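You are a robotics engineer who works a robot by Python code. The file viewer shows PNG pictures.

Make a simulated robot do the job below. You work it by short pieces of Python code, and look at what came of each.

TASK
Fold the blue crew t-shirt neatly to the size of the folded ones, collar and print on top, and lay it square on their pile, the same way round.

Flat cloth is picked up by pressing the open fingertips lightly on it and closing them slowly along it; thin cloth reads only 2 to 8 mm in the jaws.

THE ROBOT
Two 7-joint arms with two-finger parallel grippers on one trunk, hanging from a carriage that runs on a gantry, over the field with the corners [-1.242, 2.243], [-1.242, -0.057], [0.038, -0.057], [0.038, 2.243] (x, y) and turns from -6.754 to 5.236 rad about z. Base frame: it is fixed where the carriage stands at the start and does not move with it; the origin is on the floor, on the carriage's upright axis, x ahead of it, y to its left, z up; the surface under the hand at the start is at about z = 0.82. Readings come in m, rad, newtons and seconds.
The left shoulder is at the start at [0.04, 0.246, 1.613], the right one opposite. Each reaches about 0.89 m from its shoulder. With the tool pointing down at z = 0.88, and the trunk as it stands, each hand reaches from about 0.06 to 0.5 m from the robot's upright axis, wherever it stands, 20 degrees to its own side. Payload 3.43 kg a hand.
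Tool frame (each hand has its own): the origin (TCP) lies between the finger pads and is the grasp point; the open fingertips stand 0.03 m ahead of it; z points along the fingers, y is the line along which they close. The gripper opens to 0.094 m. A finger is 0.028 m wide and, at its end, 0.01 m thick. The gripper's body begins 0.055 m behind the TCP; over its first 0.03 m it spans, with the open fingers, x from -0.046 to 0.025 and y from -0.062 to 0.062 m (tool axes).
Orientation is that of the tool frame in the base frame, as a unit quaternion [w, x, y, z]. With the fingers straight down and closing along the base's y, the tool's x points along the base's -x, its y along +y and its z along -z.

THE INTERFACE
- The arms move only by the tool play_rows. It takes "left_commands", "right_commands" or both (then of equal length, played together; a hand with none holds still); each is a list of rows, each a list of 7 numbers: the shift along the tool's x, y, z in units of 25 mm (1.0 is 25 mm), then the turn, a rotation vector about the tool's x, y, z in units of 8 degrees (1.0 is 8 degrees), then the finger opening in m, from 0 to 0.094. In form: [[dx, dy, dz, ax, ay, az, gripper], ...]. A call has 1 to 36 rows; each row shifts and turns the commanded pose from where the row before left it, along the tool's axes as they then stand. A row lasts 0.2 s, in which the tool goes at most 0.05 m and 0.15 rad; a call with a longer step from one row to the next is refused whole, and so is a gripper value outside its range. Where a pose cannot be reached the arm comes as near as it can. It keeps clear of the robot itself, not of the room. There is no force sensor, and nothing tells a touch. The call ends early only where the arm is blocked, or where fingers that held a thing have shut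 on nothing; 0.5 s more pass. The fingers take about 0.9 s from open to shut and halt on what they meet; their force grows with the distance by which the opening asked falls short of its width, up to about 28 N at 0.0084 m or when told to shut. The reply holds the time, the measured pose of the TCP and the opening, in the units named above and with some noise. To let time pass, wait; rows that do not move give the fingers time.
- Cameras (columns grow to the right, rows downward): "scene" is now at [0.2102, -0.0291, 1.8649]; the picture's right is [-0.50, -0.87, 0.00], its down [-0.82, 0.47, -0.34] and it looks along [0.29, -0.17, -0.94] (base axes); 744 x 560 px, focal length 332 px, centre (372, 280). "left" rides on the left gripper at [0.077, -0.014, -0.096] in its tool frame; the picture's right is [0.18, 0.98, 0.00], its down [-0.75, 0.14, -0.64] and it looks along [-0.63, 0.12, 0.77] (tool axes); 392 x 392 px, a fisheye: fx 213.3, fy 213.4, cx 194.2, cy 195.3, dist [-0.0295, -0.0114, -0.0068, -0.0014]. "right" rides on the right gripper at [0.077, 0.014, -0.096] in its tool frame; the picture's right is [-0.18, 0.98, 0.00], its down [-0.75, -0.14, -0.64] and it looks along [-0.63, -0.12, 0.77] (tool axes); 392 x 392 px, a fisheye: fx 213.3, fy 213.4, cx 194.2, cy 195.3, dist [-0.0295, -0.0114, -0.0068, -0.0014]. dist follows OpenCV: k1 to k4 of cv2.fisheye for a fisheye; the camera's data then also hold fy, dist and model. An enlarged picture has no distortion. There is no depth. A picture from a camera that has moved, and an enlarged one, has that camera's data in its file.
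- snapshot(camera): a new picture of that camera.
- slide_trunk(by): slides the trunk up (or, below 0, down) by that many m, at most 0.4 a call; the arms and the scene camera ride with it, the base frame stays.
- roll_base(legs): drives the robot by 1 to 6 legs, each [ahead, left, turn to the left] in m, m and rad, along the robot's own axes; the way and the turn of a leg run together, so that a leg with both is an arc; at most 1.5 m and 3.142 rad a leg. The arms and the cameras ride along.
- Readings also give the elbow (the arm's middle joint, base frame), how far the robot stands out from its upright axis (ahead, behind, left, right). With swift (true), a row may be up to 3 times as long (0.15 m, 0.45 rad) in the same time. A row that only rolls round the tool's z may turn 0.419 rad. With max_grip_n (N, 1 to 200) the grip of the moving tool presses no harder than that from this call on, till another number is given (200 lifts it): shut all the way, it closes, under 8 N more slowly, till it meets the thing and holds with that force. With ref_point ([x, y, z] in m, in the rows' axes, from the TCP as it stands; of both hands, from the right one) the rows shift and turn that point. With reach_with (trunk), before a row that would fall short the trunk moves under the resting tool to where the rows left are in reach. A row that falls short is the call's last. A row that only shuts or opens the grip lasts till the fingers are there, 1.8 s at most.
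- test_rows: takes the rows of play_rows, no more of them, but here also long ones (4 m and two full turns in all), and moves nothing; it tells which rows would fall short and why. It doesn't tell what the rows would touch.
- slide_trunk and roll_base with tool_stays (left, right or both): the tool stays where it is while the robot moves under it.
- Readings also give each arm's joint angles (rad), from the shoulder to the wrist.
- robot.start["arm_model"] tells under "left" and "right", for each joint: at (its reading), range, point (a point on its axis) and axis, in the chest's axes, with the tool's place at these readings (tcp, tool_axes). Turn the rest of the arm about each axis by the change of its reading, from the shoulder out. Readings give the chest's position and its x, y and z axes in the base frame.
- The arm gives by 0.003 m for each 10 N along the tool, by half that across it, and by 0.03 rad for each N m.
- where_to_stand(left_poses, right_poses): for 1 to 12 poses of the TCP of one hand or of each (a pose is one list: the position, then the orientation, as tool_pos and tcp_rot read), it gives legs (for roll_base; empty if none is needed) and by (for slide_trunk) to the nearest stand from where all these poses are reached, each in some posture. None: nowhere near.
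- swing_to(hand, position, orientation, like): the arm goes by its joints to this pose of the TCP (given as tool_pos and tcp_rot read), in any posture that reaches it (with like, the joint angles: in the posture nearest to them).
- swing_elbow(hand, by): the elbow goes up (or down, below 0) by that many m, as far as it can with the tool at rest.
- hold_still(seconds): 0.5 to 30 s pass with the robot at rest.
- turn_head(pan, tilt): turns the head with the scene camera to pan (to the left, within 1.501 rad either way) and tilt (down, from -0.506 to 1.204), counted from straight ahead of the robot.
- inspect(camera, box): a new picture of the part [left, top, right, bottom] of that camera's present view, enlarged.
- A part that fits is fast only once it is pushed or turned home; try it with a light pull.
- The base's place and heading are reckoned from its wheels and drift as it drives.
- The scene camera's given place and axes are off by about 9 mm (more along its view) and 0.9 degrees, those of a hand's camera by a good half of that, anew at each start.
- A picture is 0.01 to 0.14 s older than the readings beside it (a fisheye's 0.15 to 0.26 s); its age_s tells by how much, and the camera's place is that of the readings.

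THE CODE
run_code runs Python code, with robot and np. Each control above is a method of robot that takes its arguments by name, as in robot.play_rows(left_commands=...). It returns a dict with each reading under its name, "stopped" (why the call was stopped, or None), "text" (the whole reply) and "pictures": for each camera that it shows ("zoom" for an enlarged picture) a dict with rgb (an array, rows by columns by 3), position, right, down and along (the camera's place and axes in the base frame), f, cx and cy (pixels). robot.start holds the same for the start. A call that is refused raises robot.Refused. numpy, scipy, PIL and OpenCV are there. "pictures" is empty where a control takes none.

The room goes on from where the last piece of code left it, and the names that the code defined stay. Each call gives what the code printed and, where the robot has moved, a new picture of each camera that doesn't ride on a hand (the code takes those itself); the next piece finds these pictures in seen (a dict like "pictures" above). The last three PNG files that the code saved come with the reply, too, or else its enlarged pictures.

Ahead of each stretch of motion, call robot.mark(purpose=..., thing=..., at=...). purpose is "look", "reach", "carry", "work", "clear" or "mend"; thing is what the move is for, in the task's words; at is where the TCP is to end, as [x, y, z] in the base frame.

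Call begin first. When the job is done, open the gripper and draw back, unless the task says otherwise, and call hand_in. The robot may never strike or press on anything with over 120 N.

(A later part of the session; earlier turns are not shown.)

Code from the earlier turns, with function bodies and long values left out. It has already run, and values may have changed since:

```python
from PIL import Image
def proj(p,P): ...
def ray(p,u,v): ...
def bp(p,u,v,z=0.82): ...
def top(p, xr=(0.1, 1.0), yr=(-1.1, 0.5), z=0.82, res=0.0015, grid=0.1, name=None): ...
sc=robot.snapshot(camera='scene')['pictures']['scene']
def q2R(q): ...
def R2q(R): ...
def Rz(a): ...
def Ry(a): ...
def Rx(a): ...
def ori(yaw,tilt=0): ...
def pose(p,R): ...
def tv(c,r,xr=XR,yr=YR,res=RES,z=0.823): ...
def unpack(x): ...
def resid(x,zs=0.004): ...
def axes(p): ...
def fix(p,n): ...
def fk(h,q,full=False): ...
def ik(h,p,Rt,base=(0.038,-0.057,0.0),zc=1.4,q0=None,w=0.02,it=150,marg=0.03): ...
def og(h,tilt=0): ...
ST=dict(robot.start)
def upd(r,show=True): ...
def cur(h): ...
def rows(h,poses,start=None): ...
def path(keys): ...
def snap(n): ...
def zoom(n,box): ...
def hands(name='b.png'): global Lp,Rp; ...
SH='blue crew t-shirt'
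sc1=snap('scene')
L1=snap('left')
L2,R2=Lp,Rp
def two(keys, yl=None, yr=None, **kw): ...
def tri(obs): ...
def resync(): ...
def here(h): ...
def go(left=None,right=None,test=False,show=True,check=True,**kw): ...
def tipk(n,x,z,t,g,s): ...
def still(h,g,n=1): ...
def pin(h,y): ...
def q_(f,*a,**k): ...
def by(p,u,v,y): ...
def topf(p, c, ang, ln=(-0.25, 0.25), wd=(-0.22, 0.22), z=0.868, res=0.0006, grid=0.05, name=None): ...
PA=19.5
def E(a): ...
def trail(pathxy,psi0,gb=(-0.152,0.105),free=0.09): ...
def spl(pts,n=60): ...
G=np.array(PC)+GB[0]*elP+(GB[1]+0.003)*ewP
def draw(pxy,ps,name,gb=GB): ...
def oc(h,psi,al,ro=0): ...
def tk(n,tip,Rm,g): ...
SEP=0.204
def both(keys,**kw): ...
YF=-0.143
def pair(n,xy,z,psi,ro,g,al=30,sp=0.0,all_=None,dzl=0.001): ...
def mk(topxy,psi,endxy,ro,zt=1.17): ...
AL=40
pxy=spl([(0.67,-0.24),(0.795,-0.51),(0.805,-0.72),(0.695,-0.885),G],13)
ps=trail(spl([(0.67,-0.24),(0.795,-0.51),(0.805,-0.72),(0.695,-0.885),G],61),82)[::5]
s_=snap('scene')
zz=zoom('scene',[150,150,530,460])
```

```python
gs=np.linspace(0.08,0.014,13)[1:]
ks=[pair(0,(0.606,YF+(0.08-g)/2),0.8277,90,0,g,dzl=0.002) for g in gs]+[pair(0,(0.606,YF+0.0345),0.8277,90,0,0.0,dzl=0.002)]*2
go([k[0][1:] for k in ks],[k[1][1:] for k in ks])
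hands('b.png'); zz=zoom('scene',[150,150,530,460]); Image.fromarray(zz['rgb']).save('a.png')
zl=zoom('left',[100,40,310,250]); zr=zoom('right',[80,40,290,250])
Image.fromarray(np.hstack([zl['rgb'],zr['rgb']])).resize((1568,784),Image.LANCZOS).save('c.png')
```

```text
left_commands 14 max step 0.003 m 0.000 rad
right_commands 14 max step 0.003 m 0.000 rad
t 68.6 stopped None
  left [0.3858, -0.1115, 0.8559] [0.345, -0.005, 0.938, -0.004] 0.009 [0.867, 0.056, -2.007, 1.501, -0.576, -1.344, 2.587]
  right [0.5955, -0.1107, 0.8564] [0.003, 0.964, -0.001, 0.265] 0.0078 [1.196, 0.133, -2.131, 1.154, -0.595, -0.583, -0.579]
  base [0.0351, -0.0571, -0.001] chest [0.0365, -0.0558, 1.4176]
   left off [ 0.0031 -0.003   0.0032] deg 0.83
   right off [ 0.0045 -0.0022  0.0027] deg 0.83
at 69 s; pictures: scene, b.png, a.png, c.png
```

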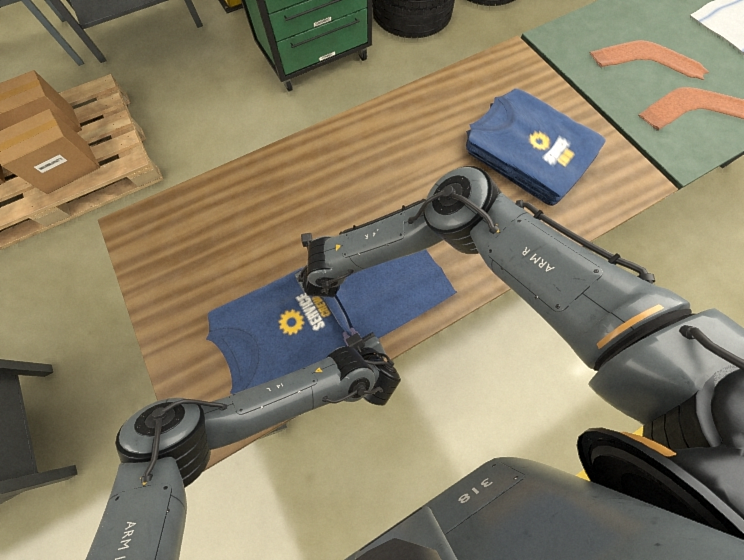

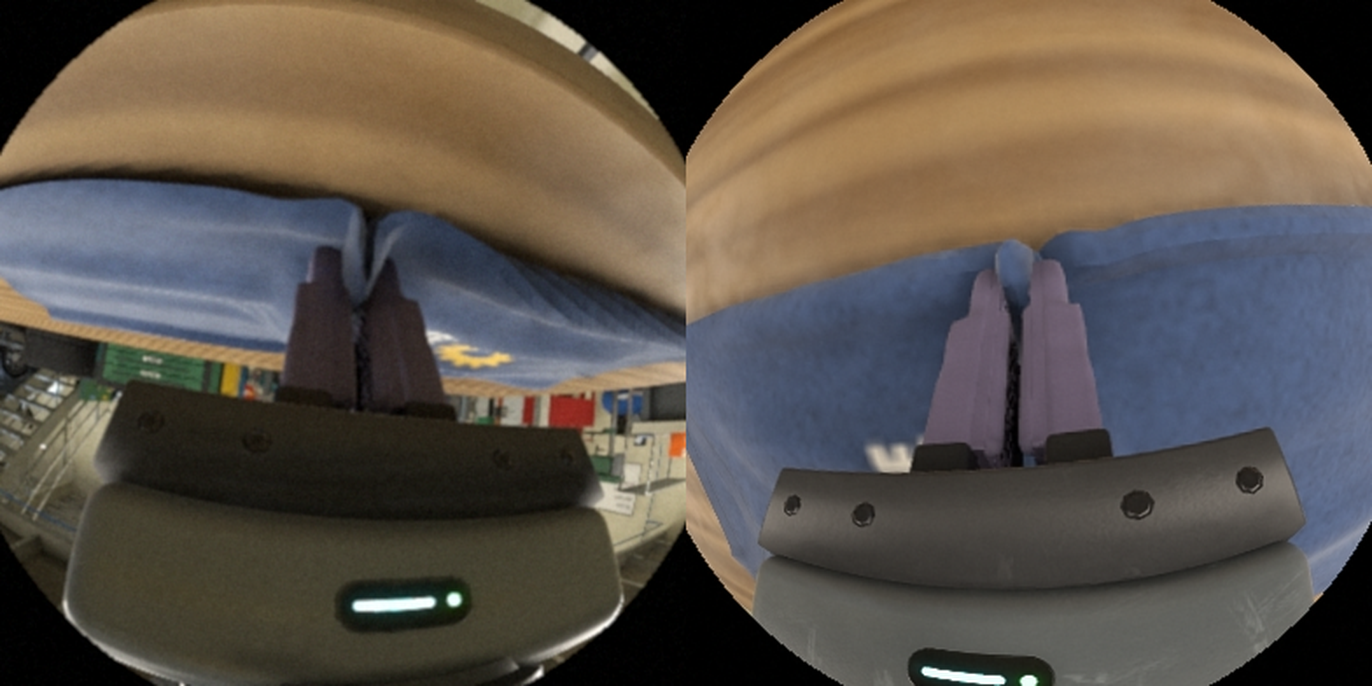

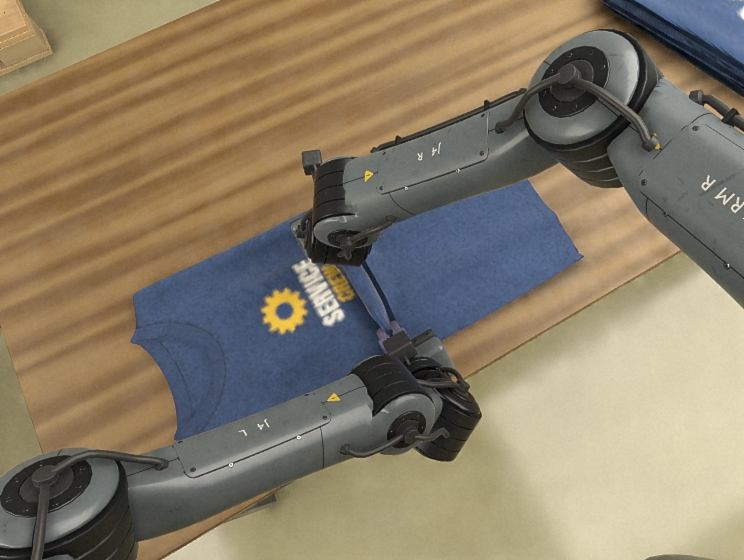

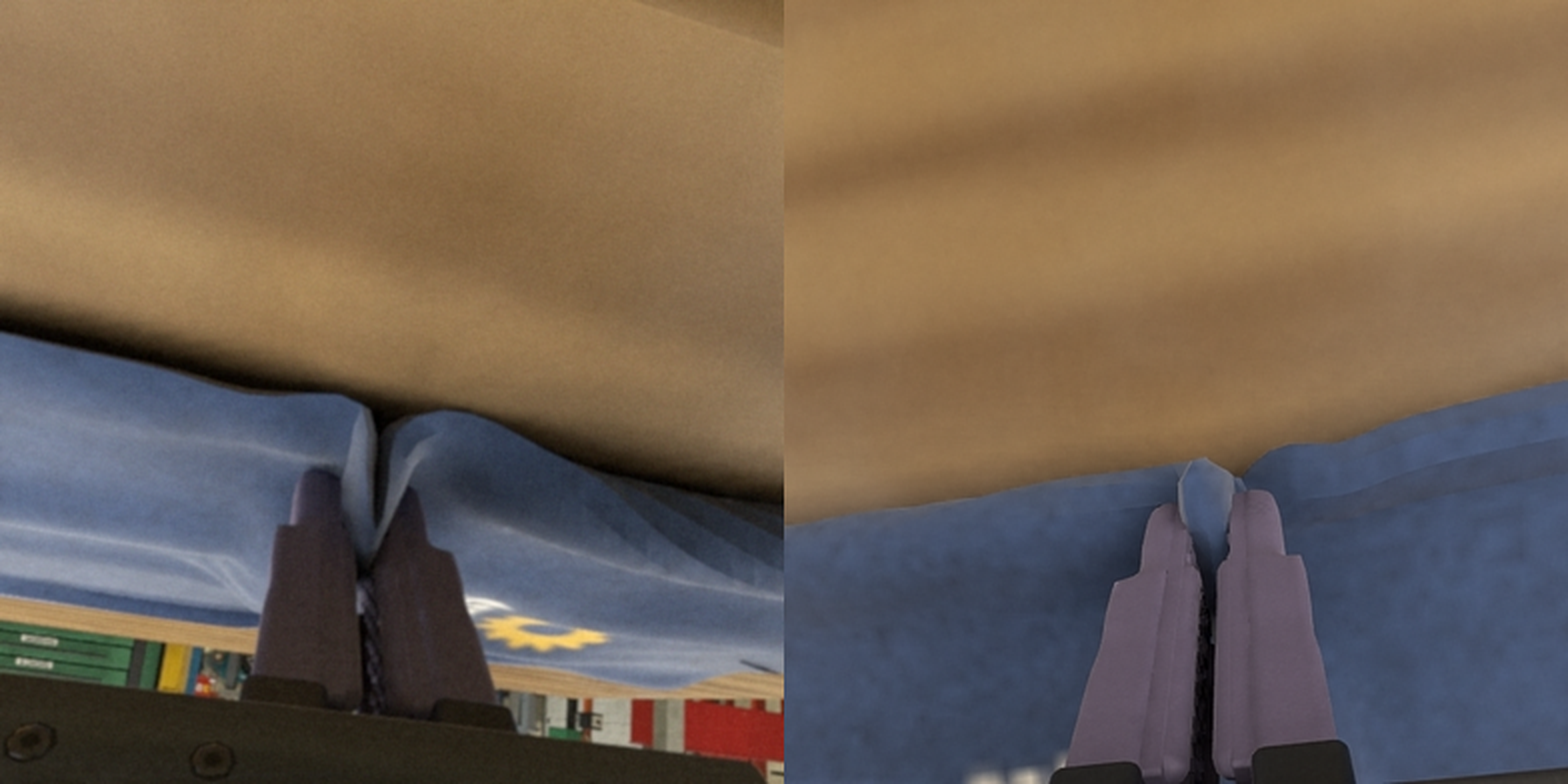

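```python
robot.mark(purpose='work',thing=SH+': fold the hem half under',at=[0.65,-0.26,0.875])
KU=[pair(3,(0.607,-0.09),0.868,90,0,0,sp=0.001),pair(10,(0.622,0.005),0.98,89,0,0,sp=0.002),pair(16,(0.665,0.07),1.09,85,0,0,sp=0.002),pair(21,(0.725,0.08),1.155,79,0,0,sp=0.002)]
both(KU)
hands('b.png'); zz=zoom('scene',[80,120,500,440]); Image.fromarray(zz['rgb']).save('a.png')
zl=zoom('left',[70,10,340,280]); zr=zoom('right',[60,10,330,280])
Image.fromarray(np.hstack([zl['rgb'],zr['rgb']])).resize((1568,784),Image.LANCZOS).save('c.png')
```

```text
left_commands 21 max step 0.026 m 0.021 rad
right_commands 21 max step 0.025 m 0.021 rad
t 74.0 stopped None
  left [0.504, 0.123, 1.1785] [0.339, 0.088, 0.936, -0.032] 0.0086 [0.026, -0.086, -0.099, 2.356, -0.068, -1.7, -0.051]
  right [0.7111, 0.082, 1.1786] [0.028, 0.961, -0.093, 0.258] 0.0074 [1.192, -0.412, -0.689, 0.588, -0.513, -1.398, -1.707]
  base [0.0351, -0.0571, -0.001] chest [0.0355, -0.0552, 1.4185]
   left off [ 0.0001  0.     -0.0005] deg 0.31
   right off [ 0.0008 -0.0009 -0.0024] deg 0.37
at 76 s; pictures: scene, b.png, a.png, c.png
```

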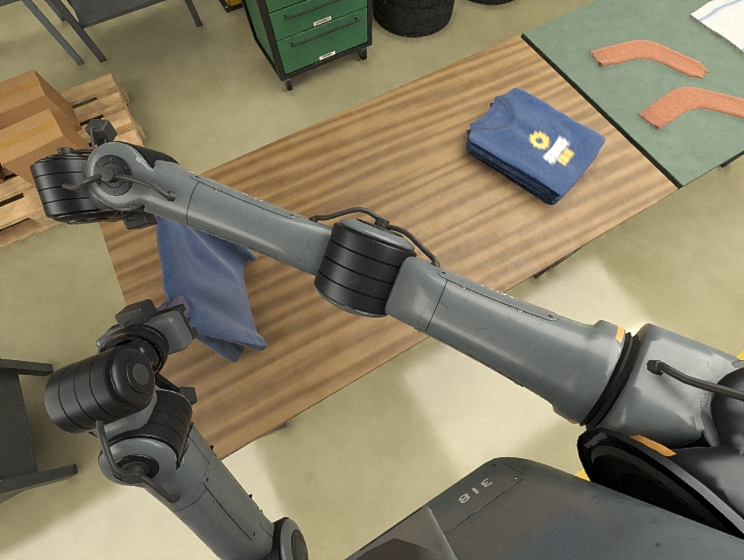

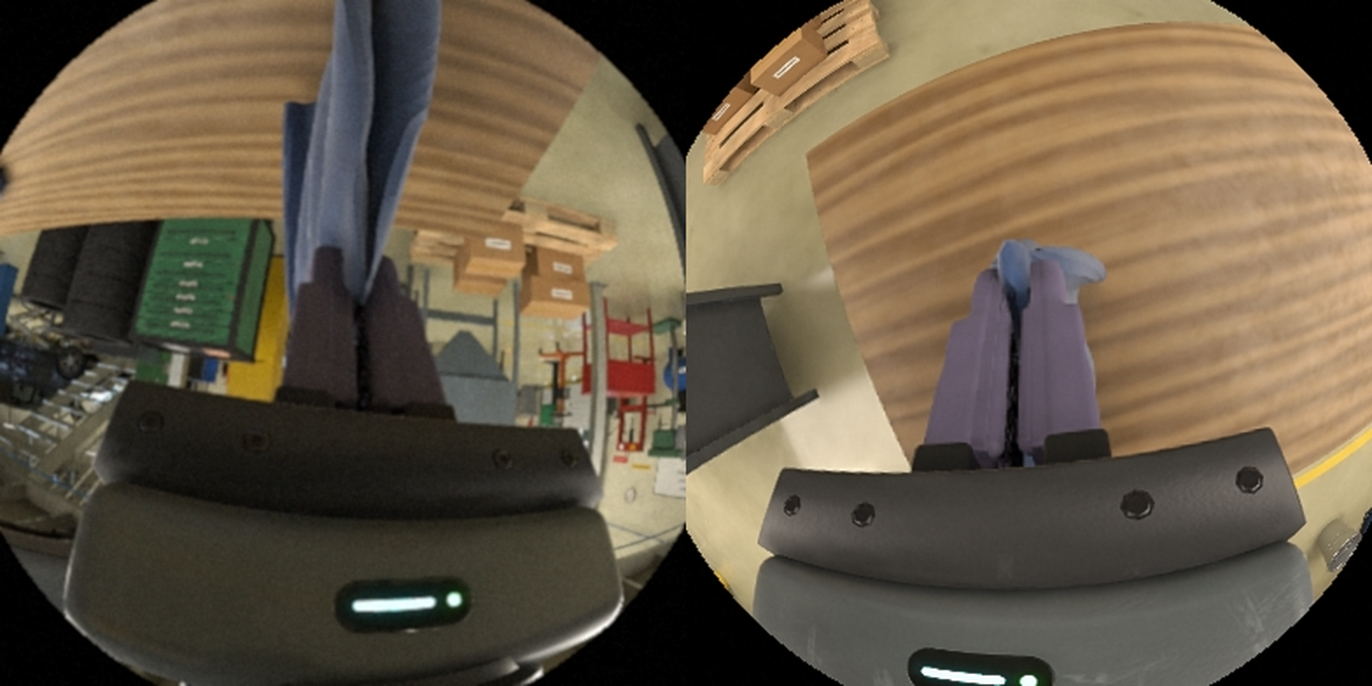

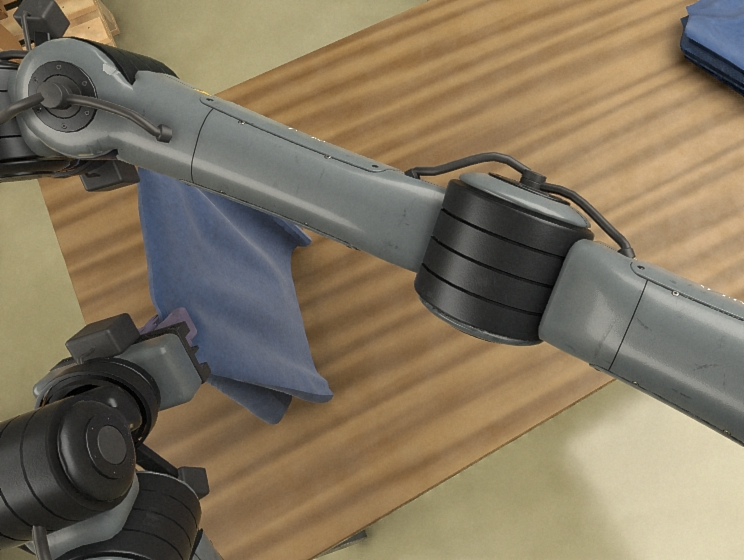

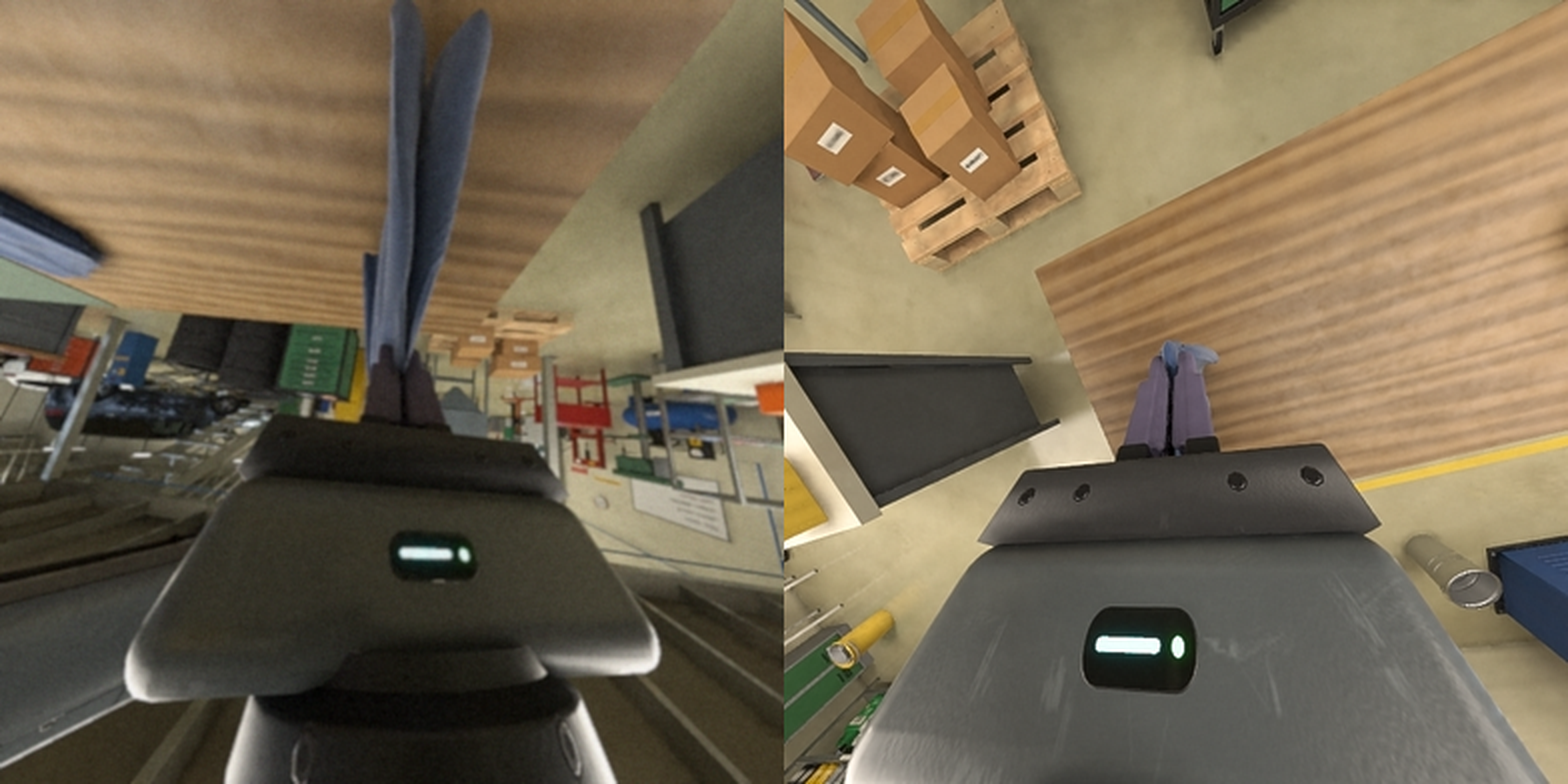

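```python
print('hem near',tri([(zz,328,399),(zl,405/2,3/2)]),'shoulder near',tri([(zz,275,420),(zl,480/2,12/2)]))
print('hem far',tri([(zz,308,243),(Lp,286/1.75,102/1.75)]))
def lay(psi,D,ro,zend=0.85):
    el,ew=E(psi); t=np.array([0.725,0.08])
    return [pair(3,t-0.018*el,1.125,psi,0,0,sp=0.002),pair(8,t-0.105*el,1.092,psi,3,0,sp=0.002),pair(16,t-0.225*el,0.985,psi,ro*0.6,0,sp=0.002),pair(24,t-(D-0.045)*el,0.875,psi,ro*0.95,0,sp=0.002),pair(28,t-D*el,zend,psi,ro,0,sp=0.001)]
for psi,D,ro in((79,0.36,20),(79,0.38,15),(79,0.40,10),(76,0.40,15),(76,0.42,10),(74,0.42,15)):
    print(psi,D,ro,q_(both,lay(psi,D,ro),test=True))
```

```text
hem near (array([0.48  , 0.0939, 0.8231]), [0.0013, 0.0013]) shoulder near (array([0.476 , 0.1597, 0.8644]), [0.0038, 0.0038])
hem far (array([0.6965, 0.0138, 0.8625]), [0.005, 0.005])
79 0.36 20 left hand would fall short: row 28 (row 28: the arm would meet the robot's body; short by 0.006 m and 0.0 rad; the last pose is in reach with the trunk moved by -0.05 m; with reach_with the robot looks for a place from which the r
79 0.38 15 left hand would fall short: row 28 (row 28: the arm would meet the robot's body; short by 0.01 m and 0.0 rad; the last pose is in reach with the trunk moved by -0.05 m; with reach_with the robot looks for a place from which the ro
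79 0.4 10 left hand would fall short: row 27, 28 (row 27: the arm would meet the robot's body; short by 0.003 m and 0.0 rad; the last pose is in reach with the trunk moved by -0.05 m; with reach_with the robot looks for a place from which t
76 0.4 15 left hand would fall short: row 28 (row 28: the arm would meet the robot's body; short by 0.007 m and 0.0 rad; the last pose is in reach with the trunk moved by -0.05 m; with reach_with the robot looks for a place from which the r
76 0.42 10 left hand would fall short: row 28 (row 28: the arm would meet the robot's body; short by 0.01 m and 0.0 rad; the last pose is in reach with the trunk moved by -0.05 m; with reach_with the robot looks for a place from which the ro
74 0.42 15 left hand would fall short: row 28 (row 28: the arm would meet the robot's body; short by 0.01 m and 0.0 rad; the last pose is in reach with the trunk moved by -0.05 m; with reach_with the robot looks for a place from which the ro
at 76 s; pictures: scene
```

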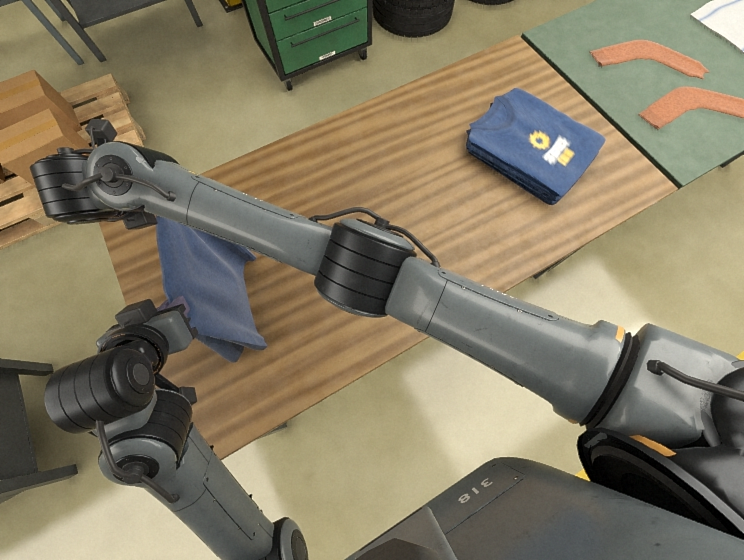

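```python
KD=lay(78,0.39,14)[:4]
both(KD)
hands('b.png'); zz=zoom('scene',[150,130,530,440]); Image.fromarray(zz['rgb']).save('a.png')
topf(zz,(0.58,-0.08),78,ln=(-0.3,0.3),wd=(-0.25,0.25),z=0.835,res=0.0008,name='c.png');
print(ST['left_elbow'],ST['right_elbow'])
```

```text
left_commands 24 max step 0.022 m 0.012 rad
right_commands 24 max step 0.021 m 0.012 rad
t 81.0 stopped None
  left [0.4341, -0.2149, 0.8973] [0.348, 0.133, 0.925, 0.074] 0.0086 [0.688, -0.126, -1.751, 1.23, 0.047, -1.403, 1.401]
  right [0.6389, -0.2605, 0.8992] [-0.081, 0.95, -0.132, 0.27] 0.0074 [0.461, 0.476, -0.703, 1.318, -0.497, -0.791, -1.667]
  base [0.0351, -0.0571, -0.001] chest [0.0357, -0.055, 1.4185]
   left off [ 0.0023  0.0009 -0.0011] deg 0.51
   right off [ 0.0015 -0.0003 -0.0011] deg 0.55
[0.282, 0.118, 1.158] [0.235, -0.439, 1.151]
at 81 s; pictures: scene, b.png, a.png, c.png
```

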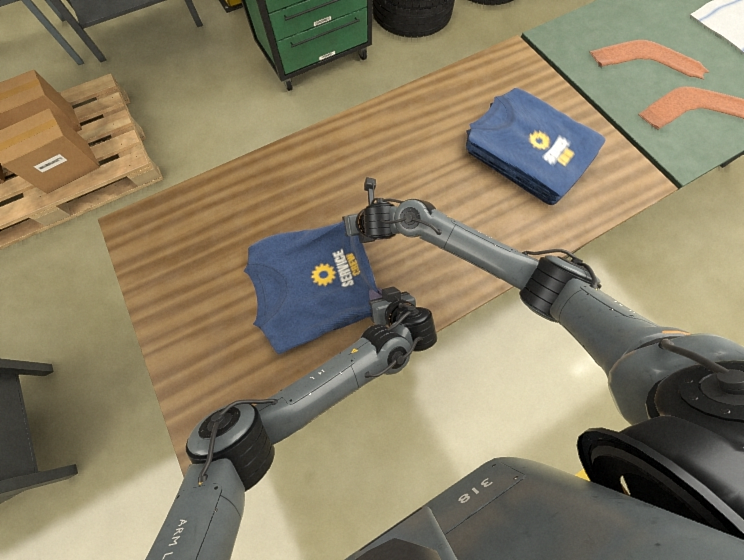

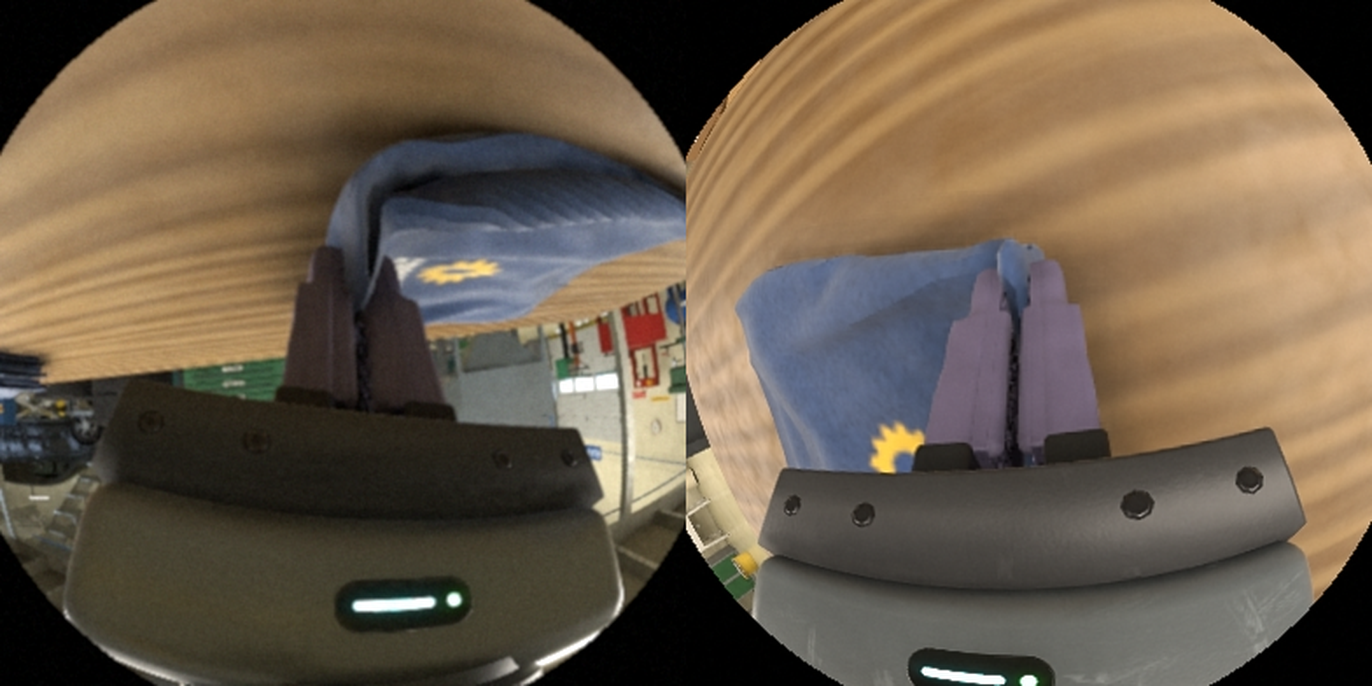

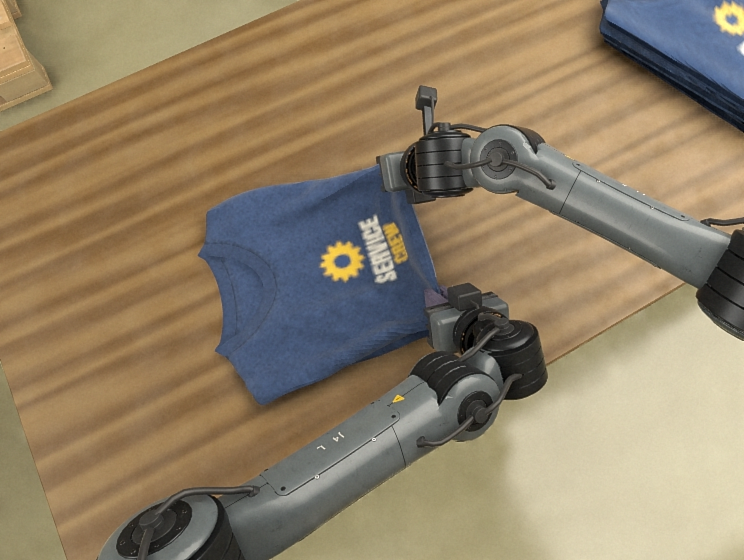

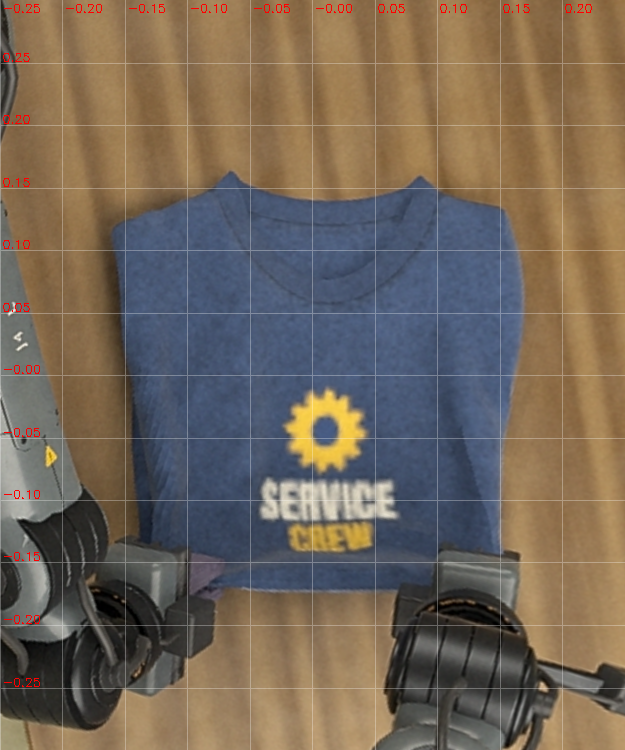

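```python
z4=zoom('scene',[235,205,405,365]); Image.fromarray(z4['rgb']).save('a.png')
zl=zoom('left',[230,60,392,200]); zr=zoom('right',[10,110,200,290])
Image.fromarray(np.hstack([zl['rgb'],zr['rgb']])).resize((1568,784),Image.LANCZOS).save('b.png')
Image.fromarray(np.hstack([topf(z4,(0.58,-0.08),78,ln=(-0.22,0.22),wd=(-0.22,0.22),z=0.845,res=0.0006),topf(Rp,(0.58,-0.08),78,ln=(-0.22,0.22),wd=(-0.22,0.22),z=0.845,res=0.0006)])).save('c.png')
```

```text
at 81 s; pictures: a.png, b.png, c.png
```

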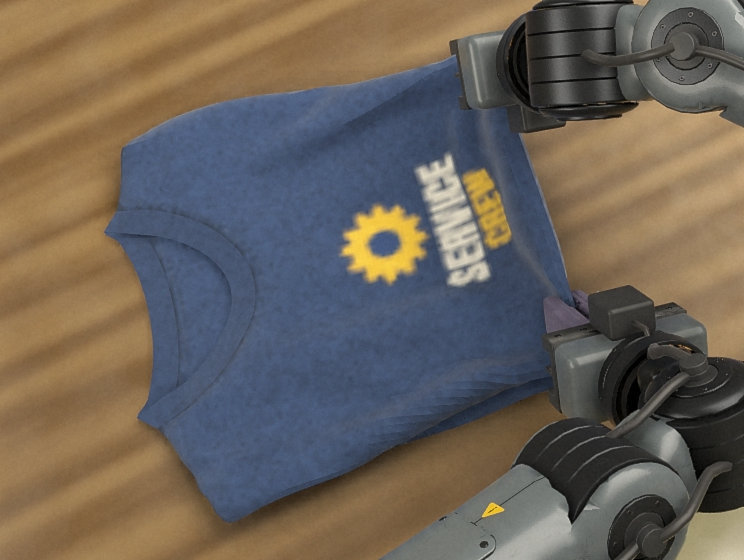

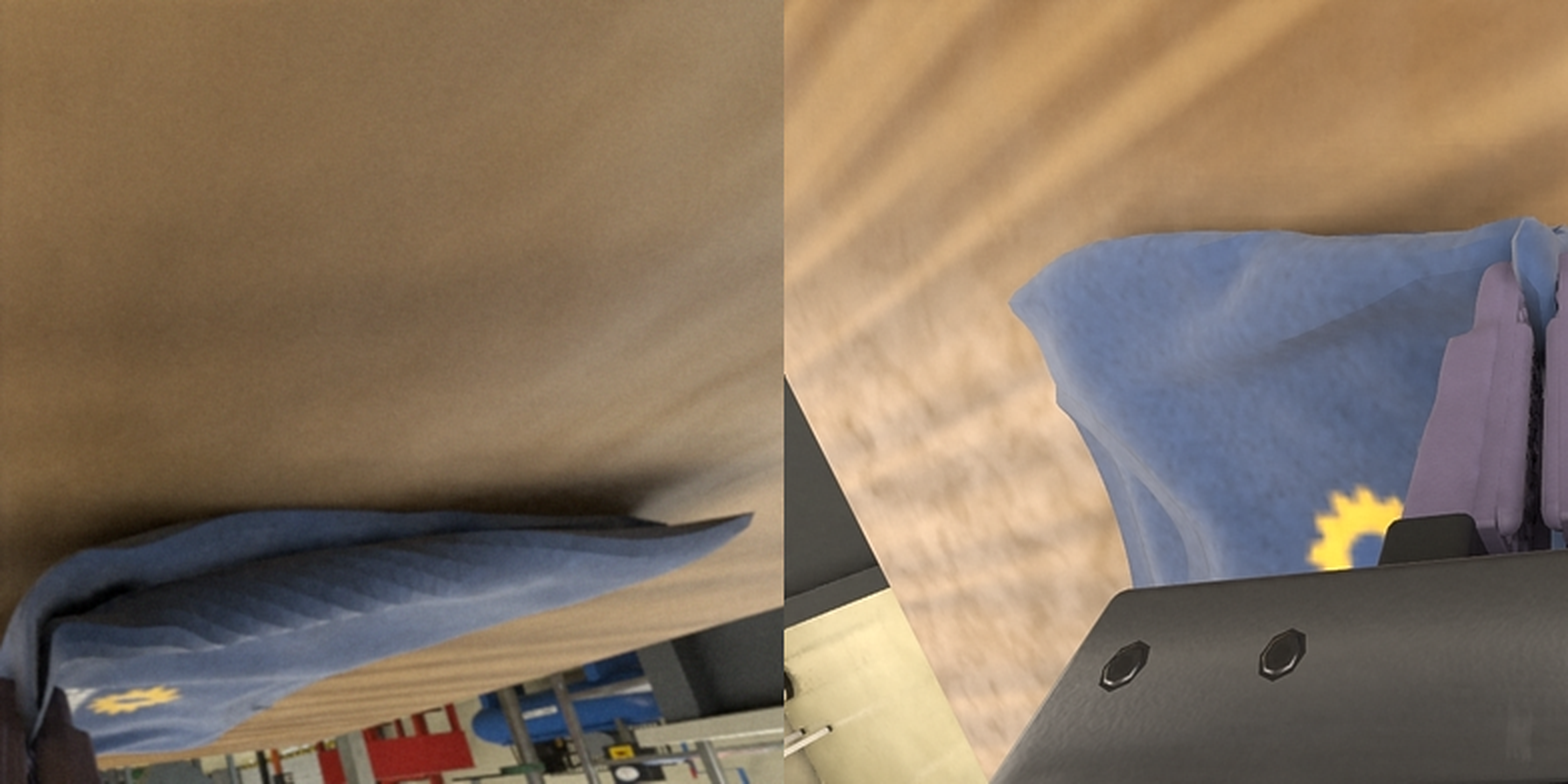

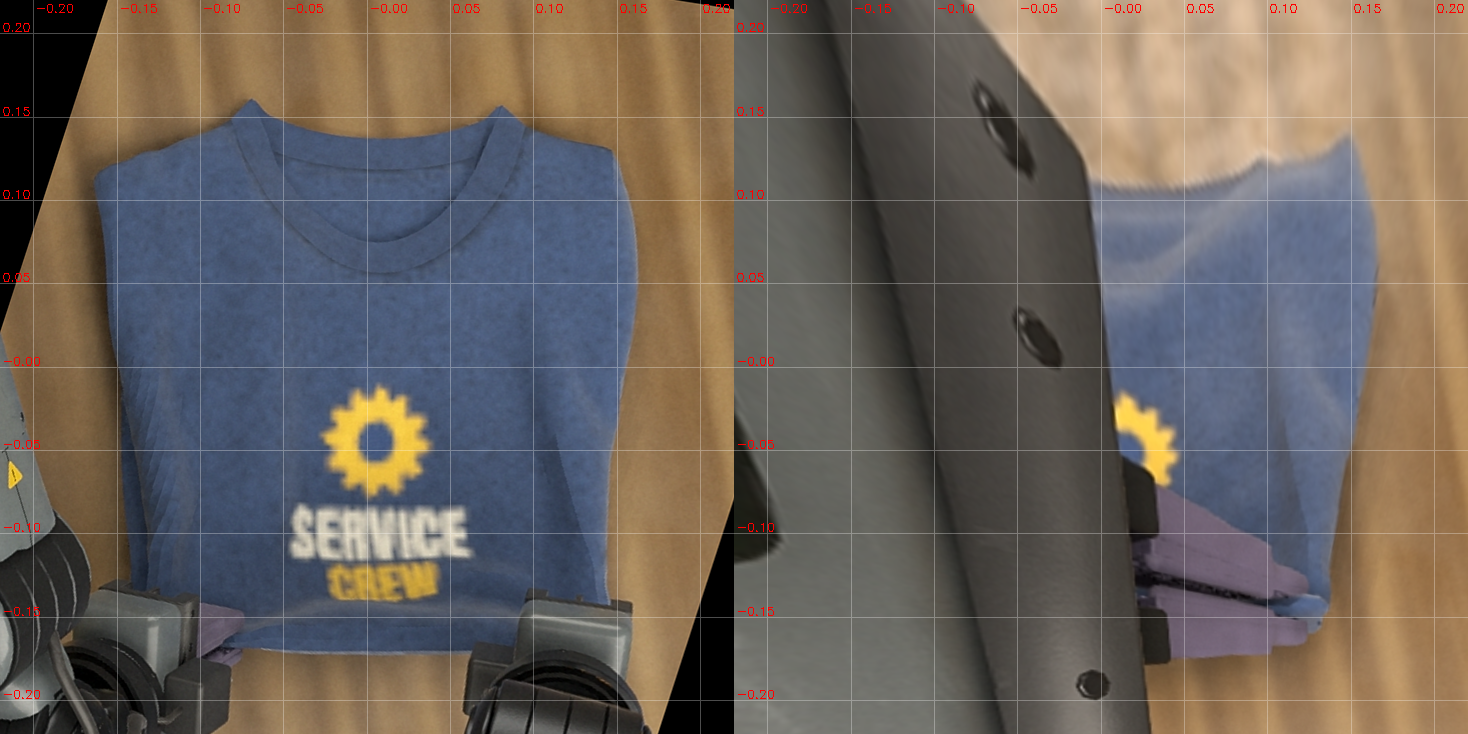

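```python
scf=fix(sc,'scene')
print('bench feet',bp(scf,93,360,0),bp(scf,117,448,0))
print('table end',bp(sc1,99,217,0.82),bp(sc1,185,479,0.82), 'leg foot',bp(scf,300,412,0))
s_=snap('scene'); print('table end now',bp(s_,99,217,0.82),bp(s_,185,479,0.82))
Image.fromarray(np.hstack([L1['rgb'],L2['rgb']])).resize((1568,784),Image.LANCZOS).save('a.png')
el,ew=E(84)
UP=[pair(8,(0.675,-0.13),0.985,80,6,0,sp=0.002),pair(16,(0.70,0.0),1.10,83,0,0,sp=0.002),pair(21,(0.71,0.07),1.17,85,0,0,sp=0.002)]
print(q_(both,UP,test=True))
for x,psi in((0.69,88),(0.67,90),(0.70,86)):
    DN=[pair(24,(x+0.01,0.07),1.05,psi,0,0,sp=0.002),pair(28,(x,0.03),0.89,psi,5,0,sp=0.002),pair(30,(x,-0.02),0.852,psi,15,0,sp=0.002),pair(36,(x,-0.22),0.85,psi,15,0,sp=0.002)]
    print(x,psi,q_(both,UP+DN,test=True))
```

```text
bench feet [1.142  1.2048 0.    ] [0.6426 1.2115 0.    ]
table end [1.0746 0.3612 0.82  ] [0.3033 0.3695 0.82  ] leg foot [0.3324 0.3341 0.    ]
table end now [1.0745 0.3614 0.82  ] [0.3032 0.3696 0.82  ]
every row is in reach
0.69 88 every row is in reach
0.67 90 left hand would fall short: row 36 (row 36: the arm would meet the robot's body; short by 0.009 m and 0.0 rad; the last pose is in reach with the trunk moved by -0.05 m; with reach_with the robot looks for a place from which the r
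0.7 86 every row is in reach
at 81 s; pictures: scene, a.png
```

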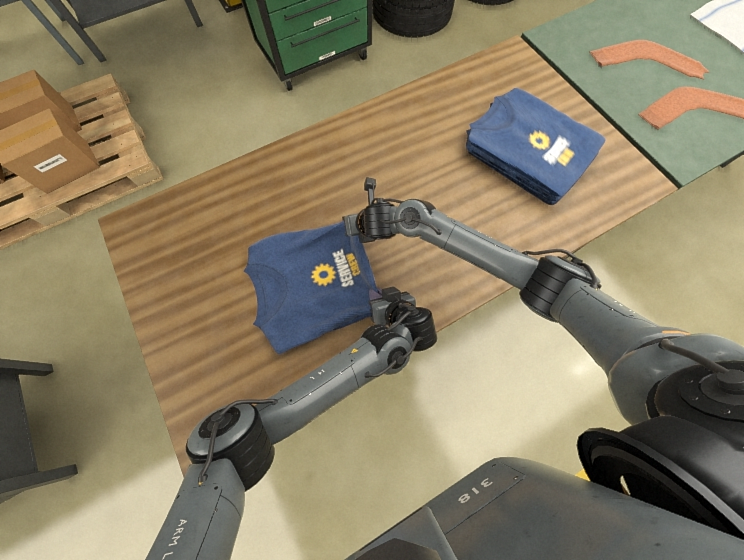

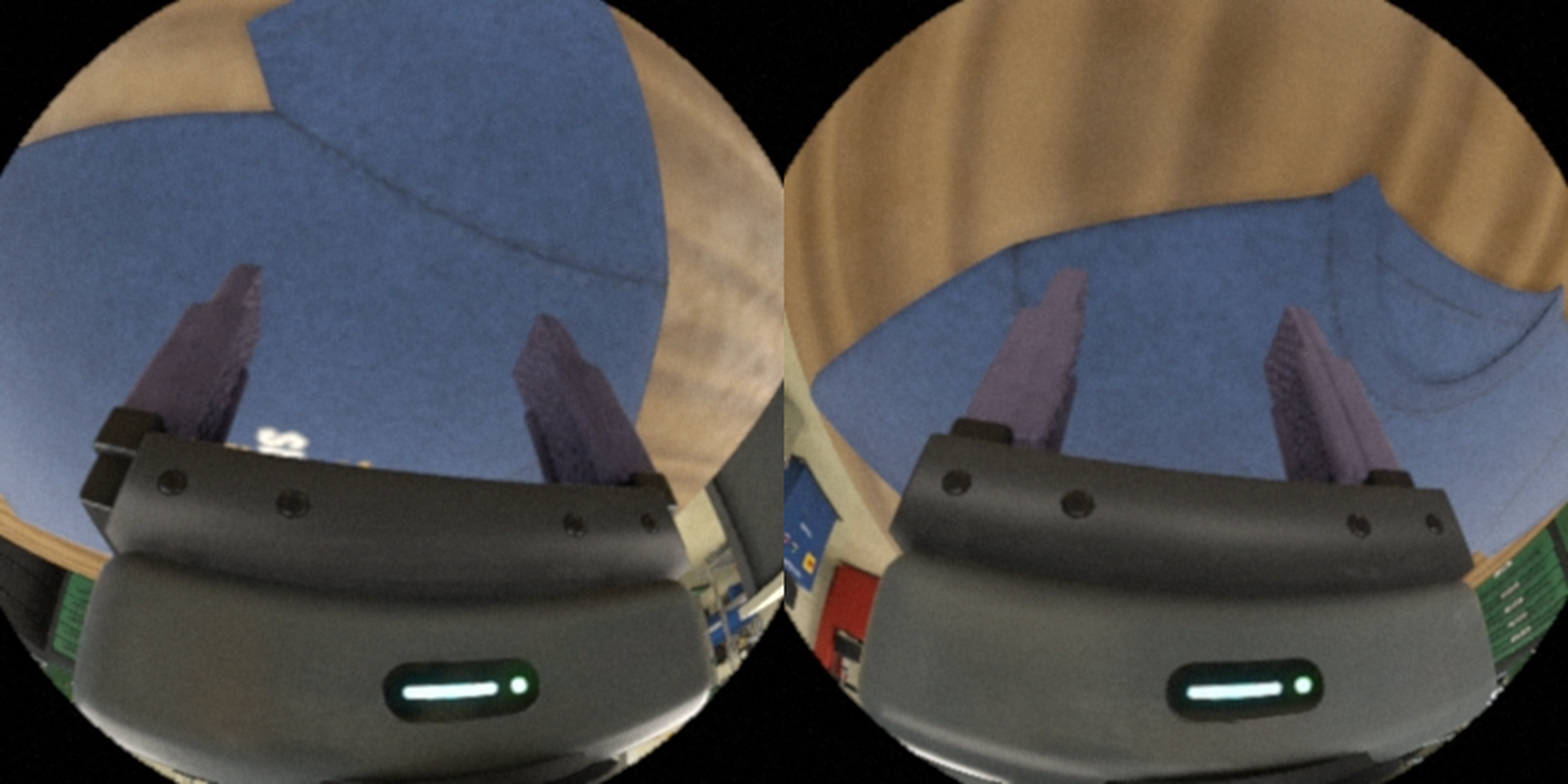

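```python
robot.mark(purpose='mend',thing=SH+': close the side folds by drawing it in over the table edge',at=[0.68,0.16,0.876])
both(UP,show=False)
r=upd(robot.roll_base(legs=[[0.0,0.37,0.0]])); resync()
hands('b.png')
print(ST['left_elbow'],ST['right_elbow'])
```

```text
left_commands 21 max step 0.022 m 0.017 rad
right_commands 21 max step 0.023 m 0.017 rad
   left off [ 0.0005  0.0003 -0.0005] deg 0.57
   right off [ 0.001  -0.0001 -0.0014] deg 0.49
t 88.4 stopped None
  left [0.4862, 0.4621, 1.1938] [0.341, 0.041, 0.939, -0.013] 0.0086 [0.136, 0.227, -0.41, 2.398, 0.037, -1.778, 0.363]
  right [0.6969, 0.4425, 1.1941] [0.013, 0.964, -0.048, 0.26] 0.0074 [1.1, -0.344, -0.621, 0.824, -0.681, -1.492, -1.689]
  base [0.0329, 0.3158, -0.006] chest [0.0356, 0.3191, 1.4187]
[0.151, 0.628, 1.093] [0.366, 0.201, 1.299]
at 89 s; pictures: scene, b.png
```

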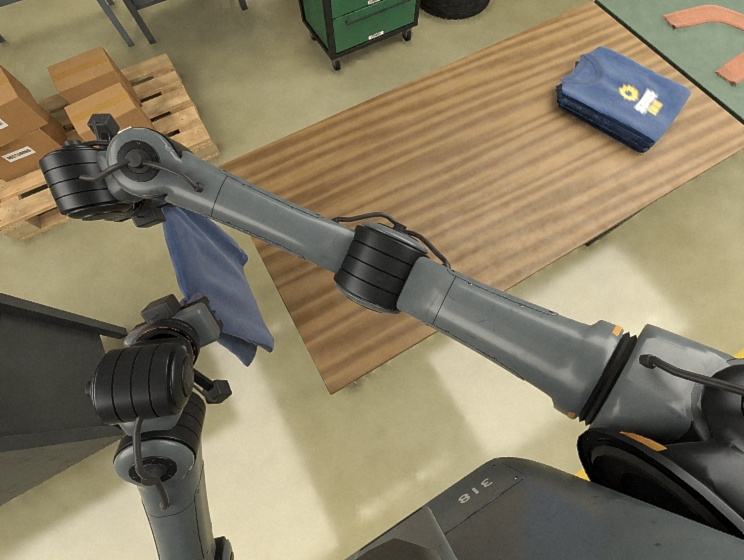

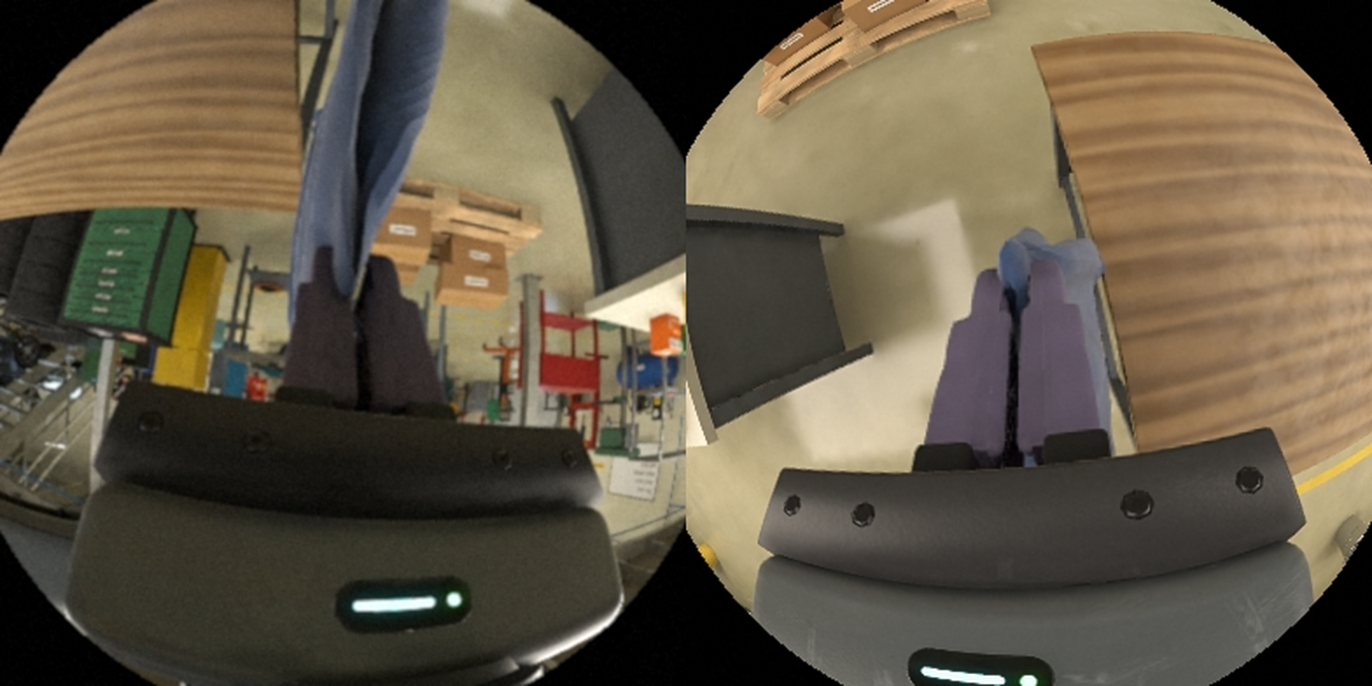

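```python
DN=[pair(4,(0.70,0.462),1.125,89,0,0,sp=0.002),pair(9,(0.693,0.452),0.99,89,0,0,sp=0.002),pair(14,(0.69,0.405),0.872,89,8,0,sp=0.002),pair(17,(0.69,0.36),0.848,89,20,0,sp=0.002),pair(34,(0.69,0.165),0.846,88,15,0,sp=0.002)]
t_=q_(both,DN,test=True); print(t_)
if 'every row' in t_:
    both(DN); hands('b.png')
    zz=zoom('scene',[200,140,480,400]); Image.fromarray(zz['rgb']).save('a.png')
    topf(zz,(0.588,0.30),89,ln=(-0.22,0.22),wd=(-0.22,0.22),z=0.845,res=0.0006,name='c.png')
```

```text
every row is in reach
left_commands 34 max step 0.031 m 0.070 rad
right_commands 34 max step 0.031 m 0.070 rad
t 99.1 stopped None
  left [0.4655, 0.1659, 0.8691] [0.339, 0.06, 0.931, 0.117] 0.0086 [0.595, -0.248, -1.682, 0.922, 0.328, -1.349, 1.182]
  right [0.6748, 0.1573, 0.8715] [-0.121, 0.957, -0.049, 0.259] 0.0074 [0.66, 0.367, -0.909, 0.991, -0.508, -0.524, -1.721]
  base [0.0329, 0.3157, -0.006] chest [0.0357, 0.3181, 1.4193]
   left off [ 0.0009 -0.001  -0.0001] deg 0.27
   right off [ 0.     -0.0015  0.0004] deg 0.19
at 100 s; pictures: scene, b.png, a.png, c.png
```

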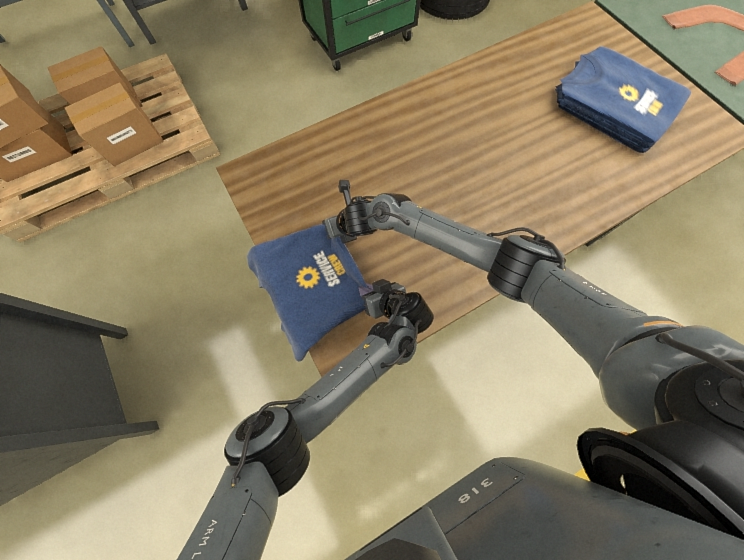

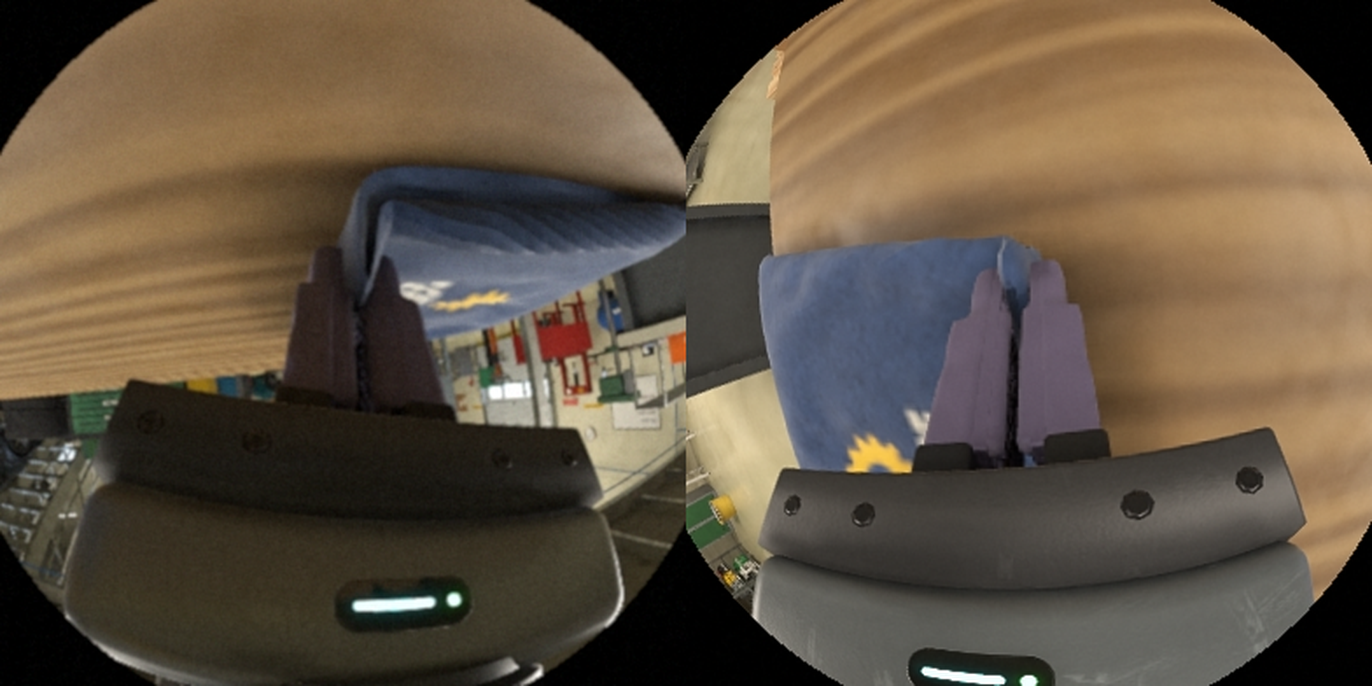

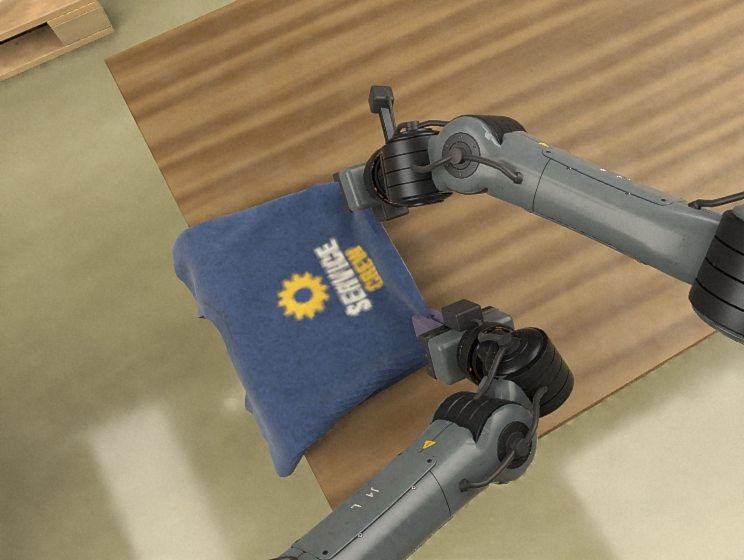

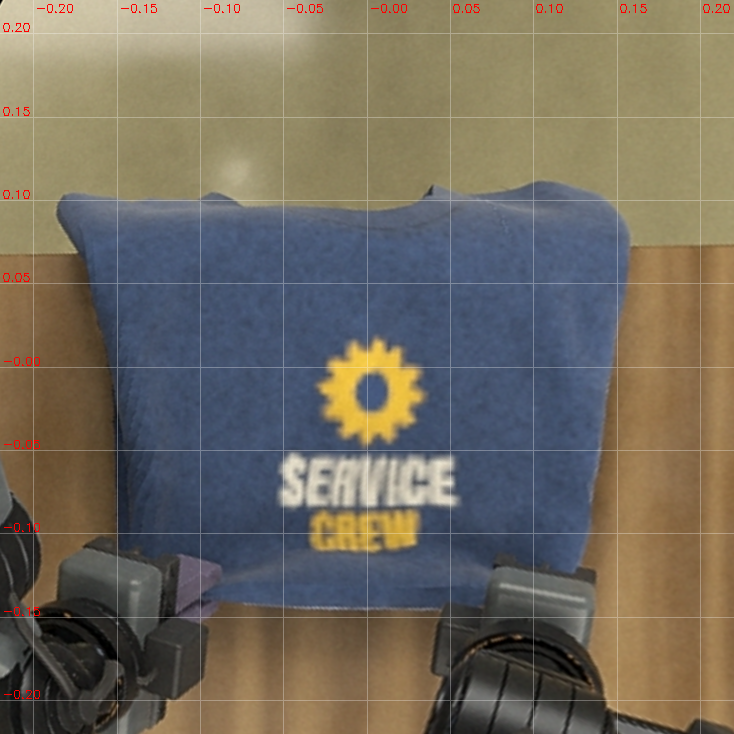

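```python
robot.mark(purpose='mend',thing=SH+': draw it back onto the table',at=[0.675,-0.215,0.872])
r=upd(robot.roll_base(legs=[[0.002,-0.372,0.004]])); resync()
hands('b.png')
zz=zoom('scene',[225,190,425,375]); Image.fromarray(zz['rgb']).save('a.png')
topf(zz,(0.588,-0.07),89,ln=(-0.22,0.22),wd=(-0.22,0.22),z=0.84,res=0.0006,name='c.png');
```

```text
t 103.0 stopped None
  left [0.4649, -0.2028, 0.8692] [0.339, 0.06, 0.932, 0.116] 0.0086 [0.595, -0.246, -1.682, 0.923, 0.33, -1.349, 1.18]
  right [0.6742, -0.211, 0.8714] [-0.121, 0.957, -0.048, 0.259] 0.0074 [0.66, 0.367, -0.909, 0.991, -0.508, -0.524, -1.721]
  base [0.0325, -0.0465, -0.007] chest [0.035, -0.051, 1.4193]
at 103 s; pictures: scene, b.png, a.png, c.png
```

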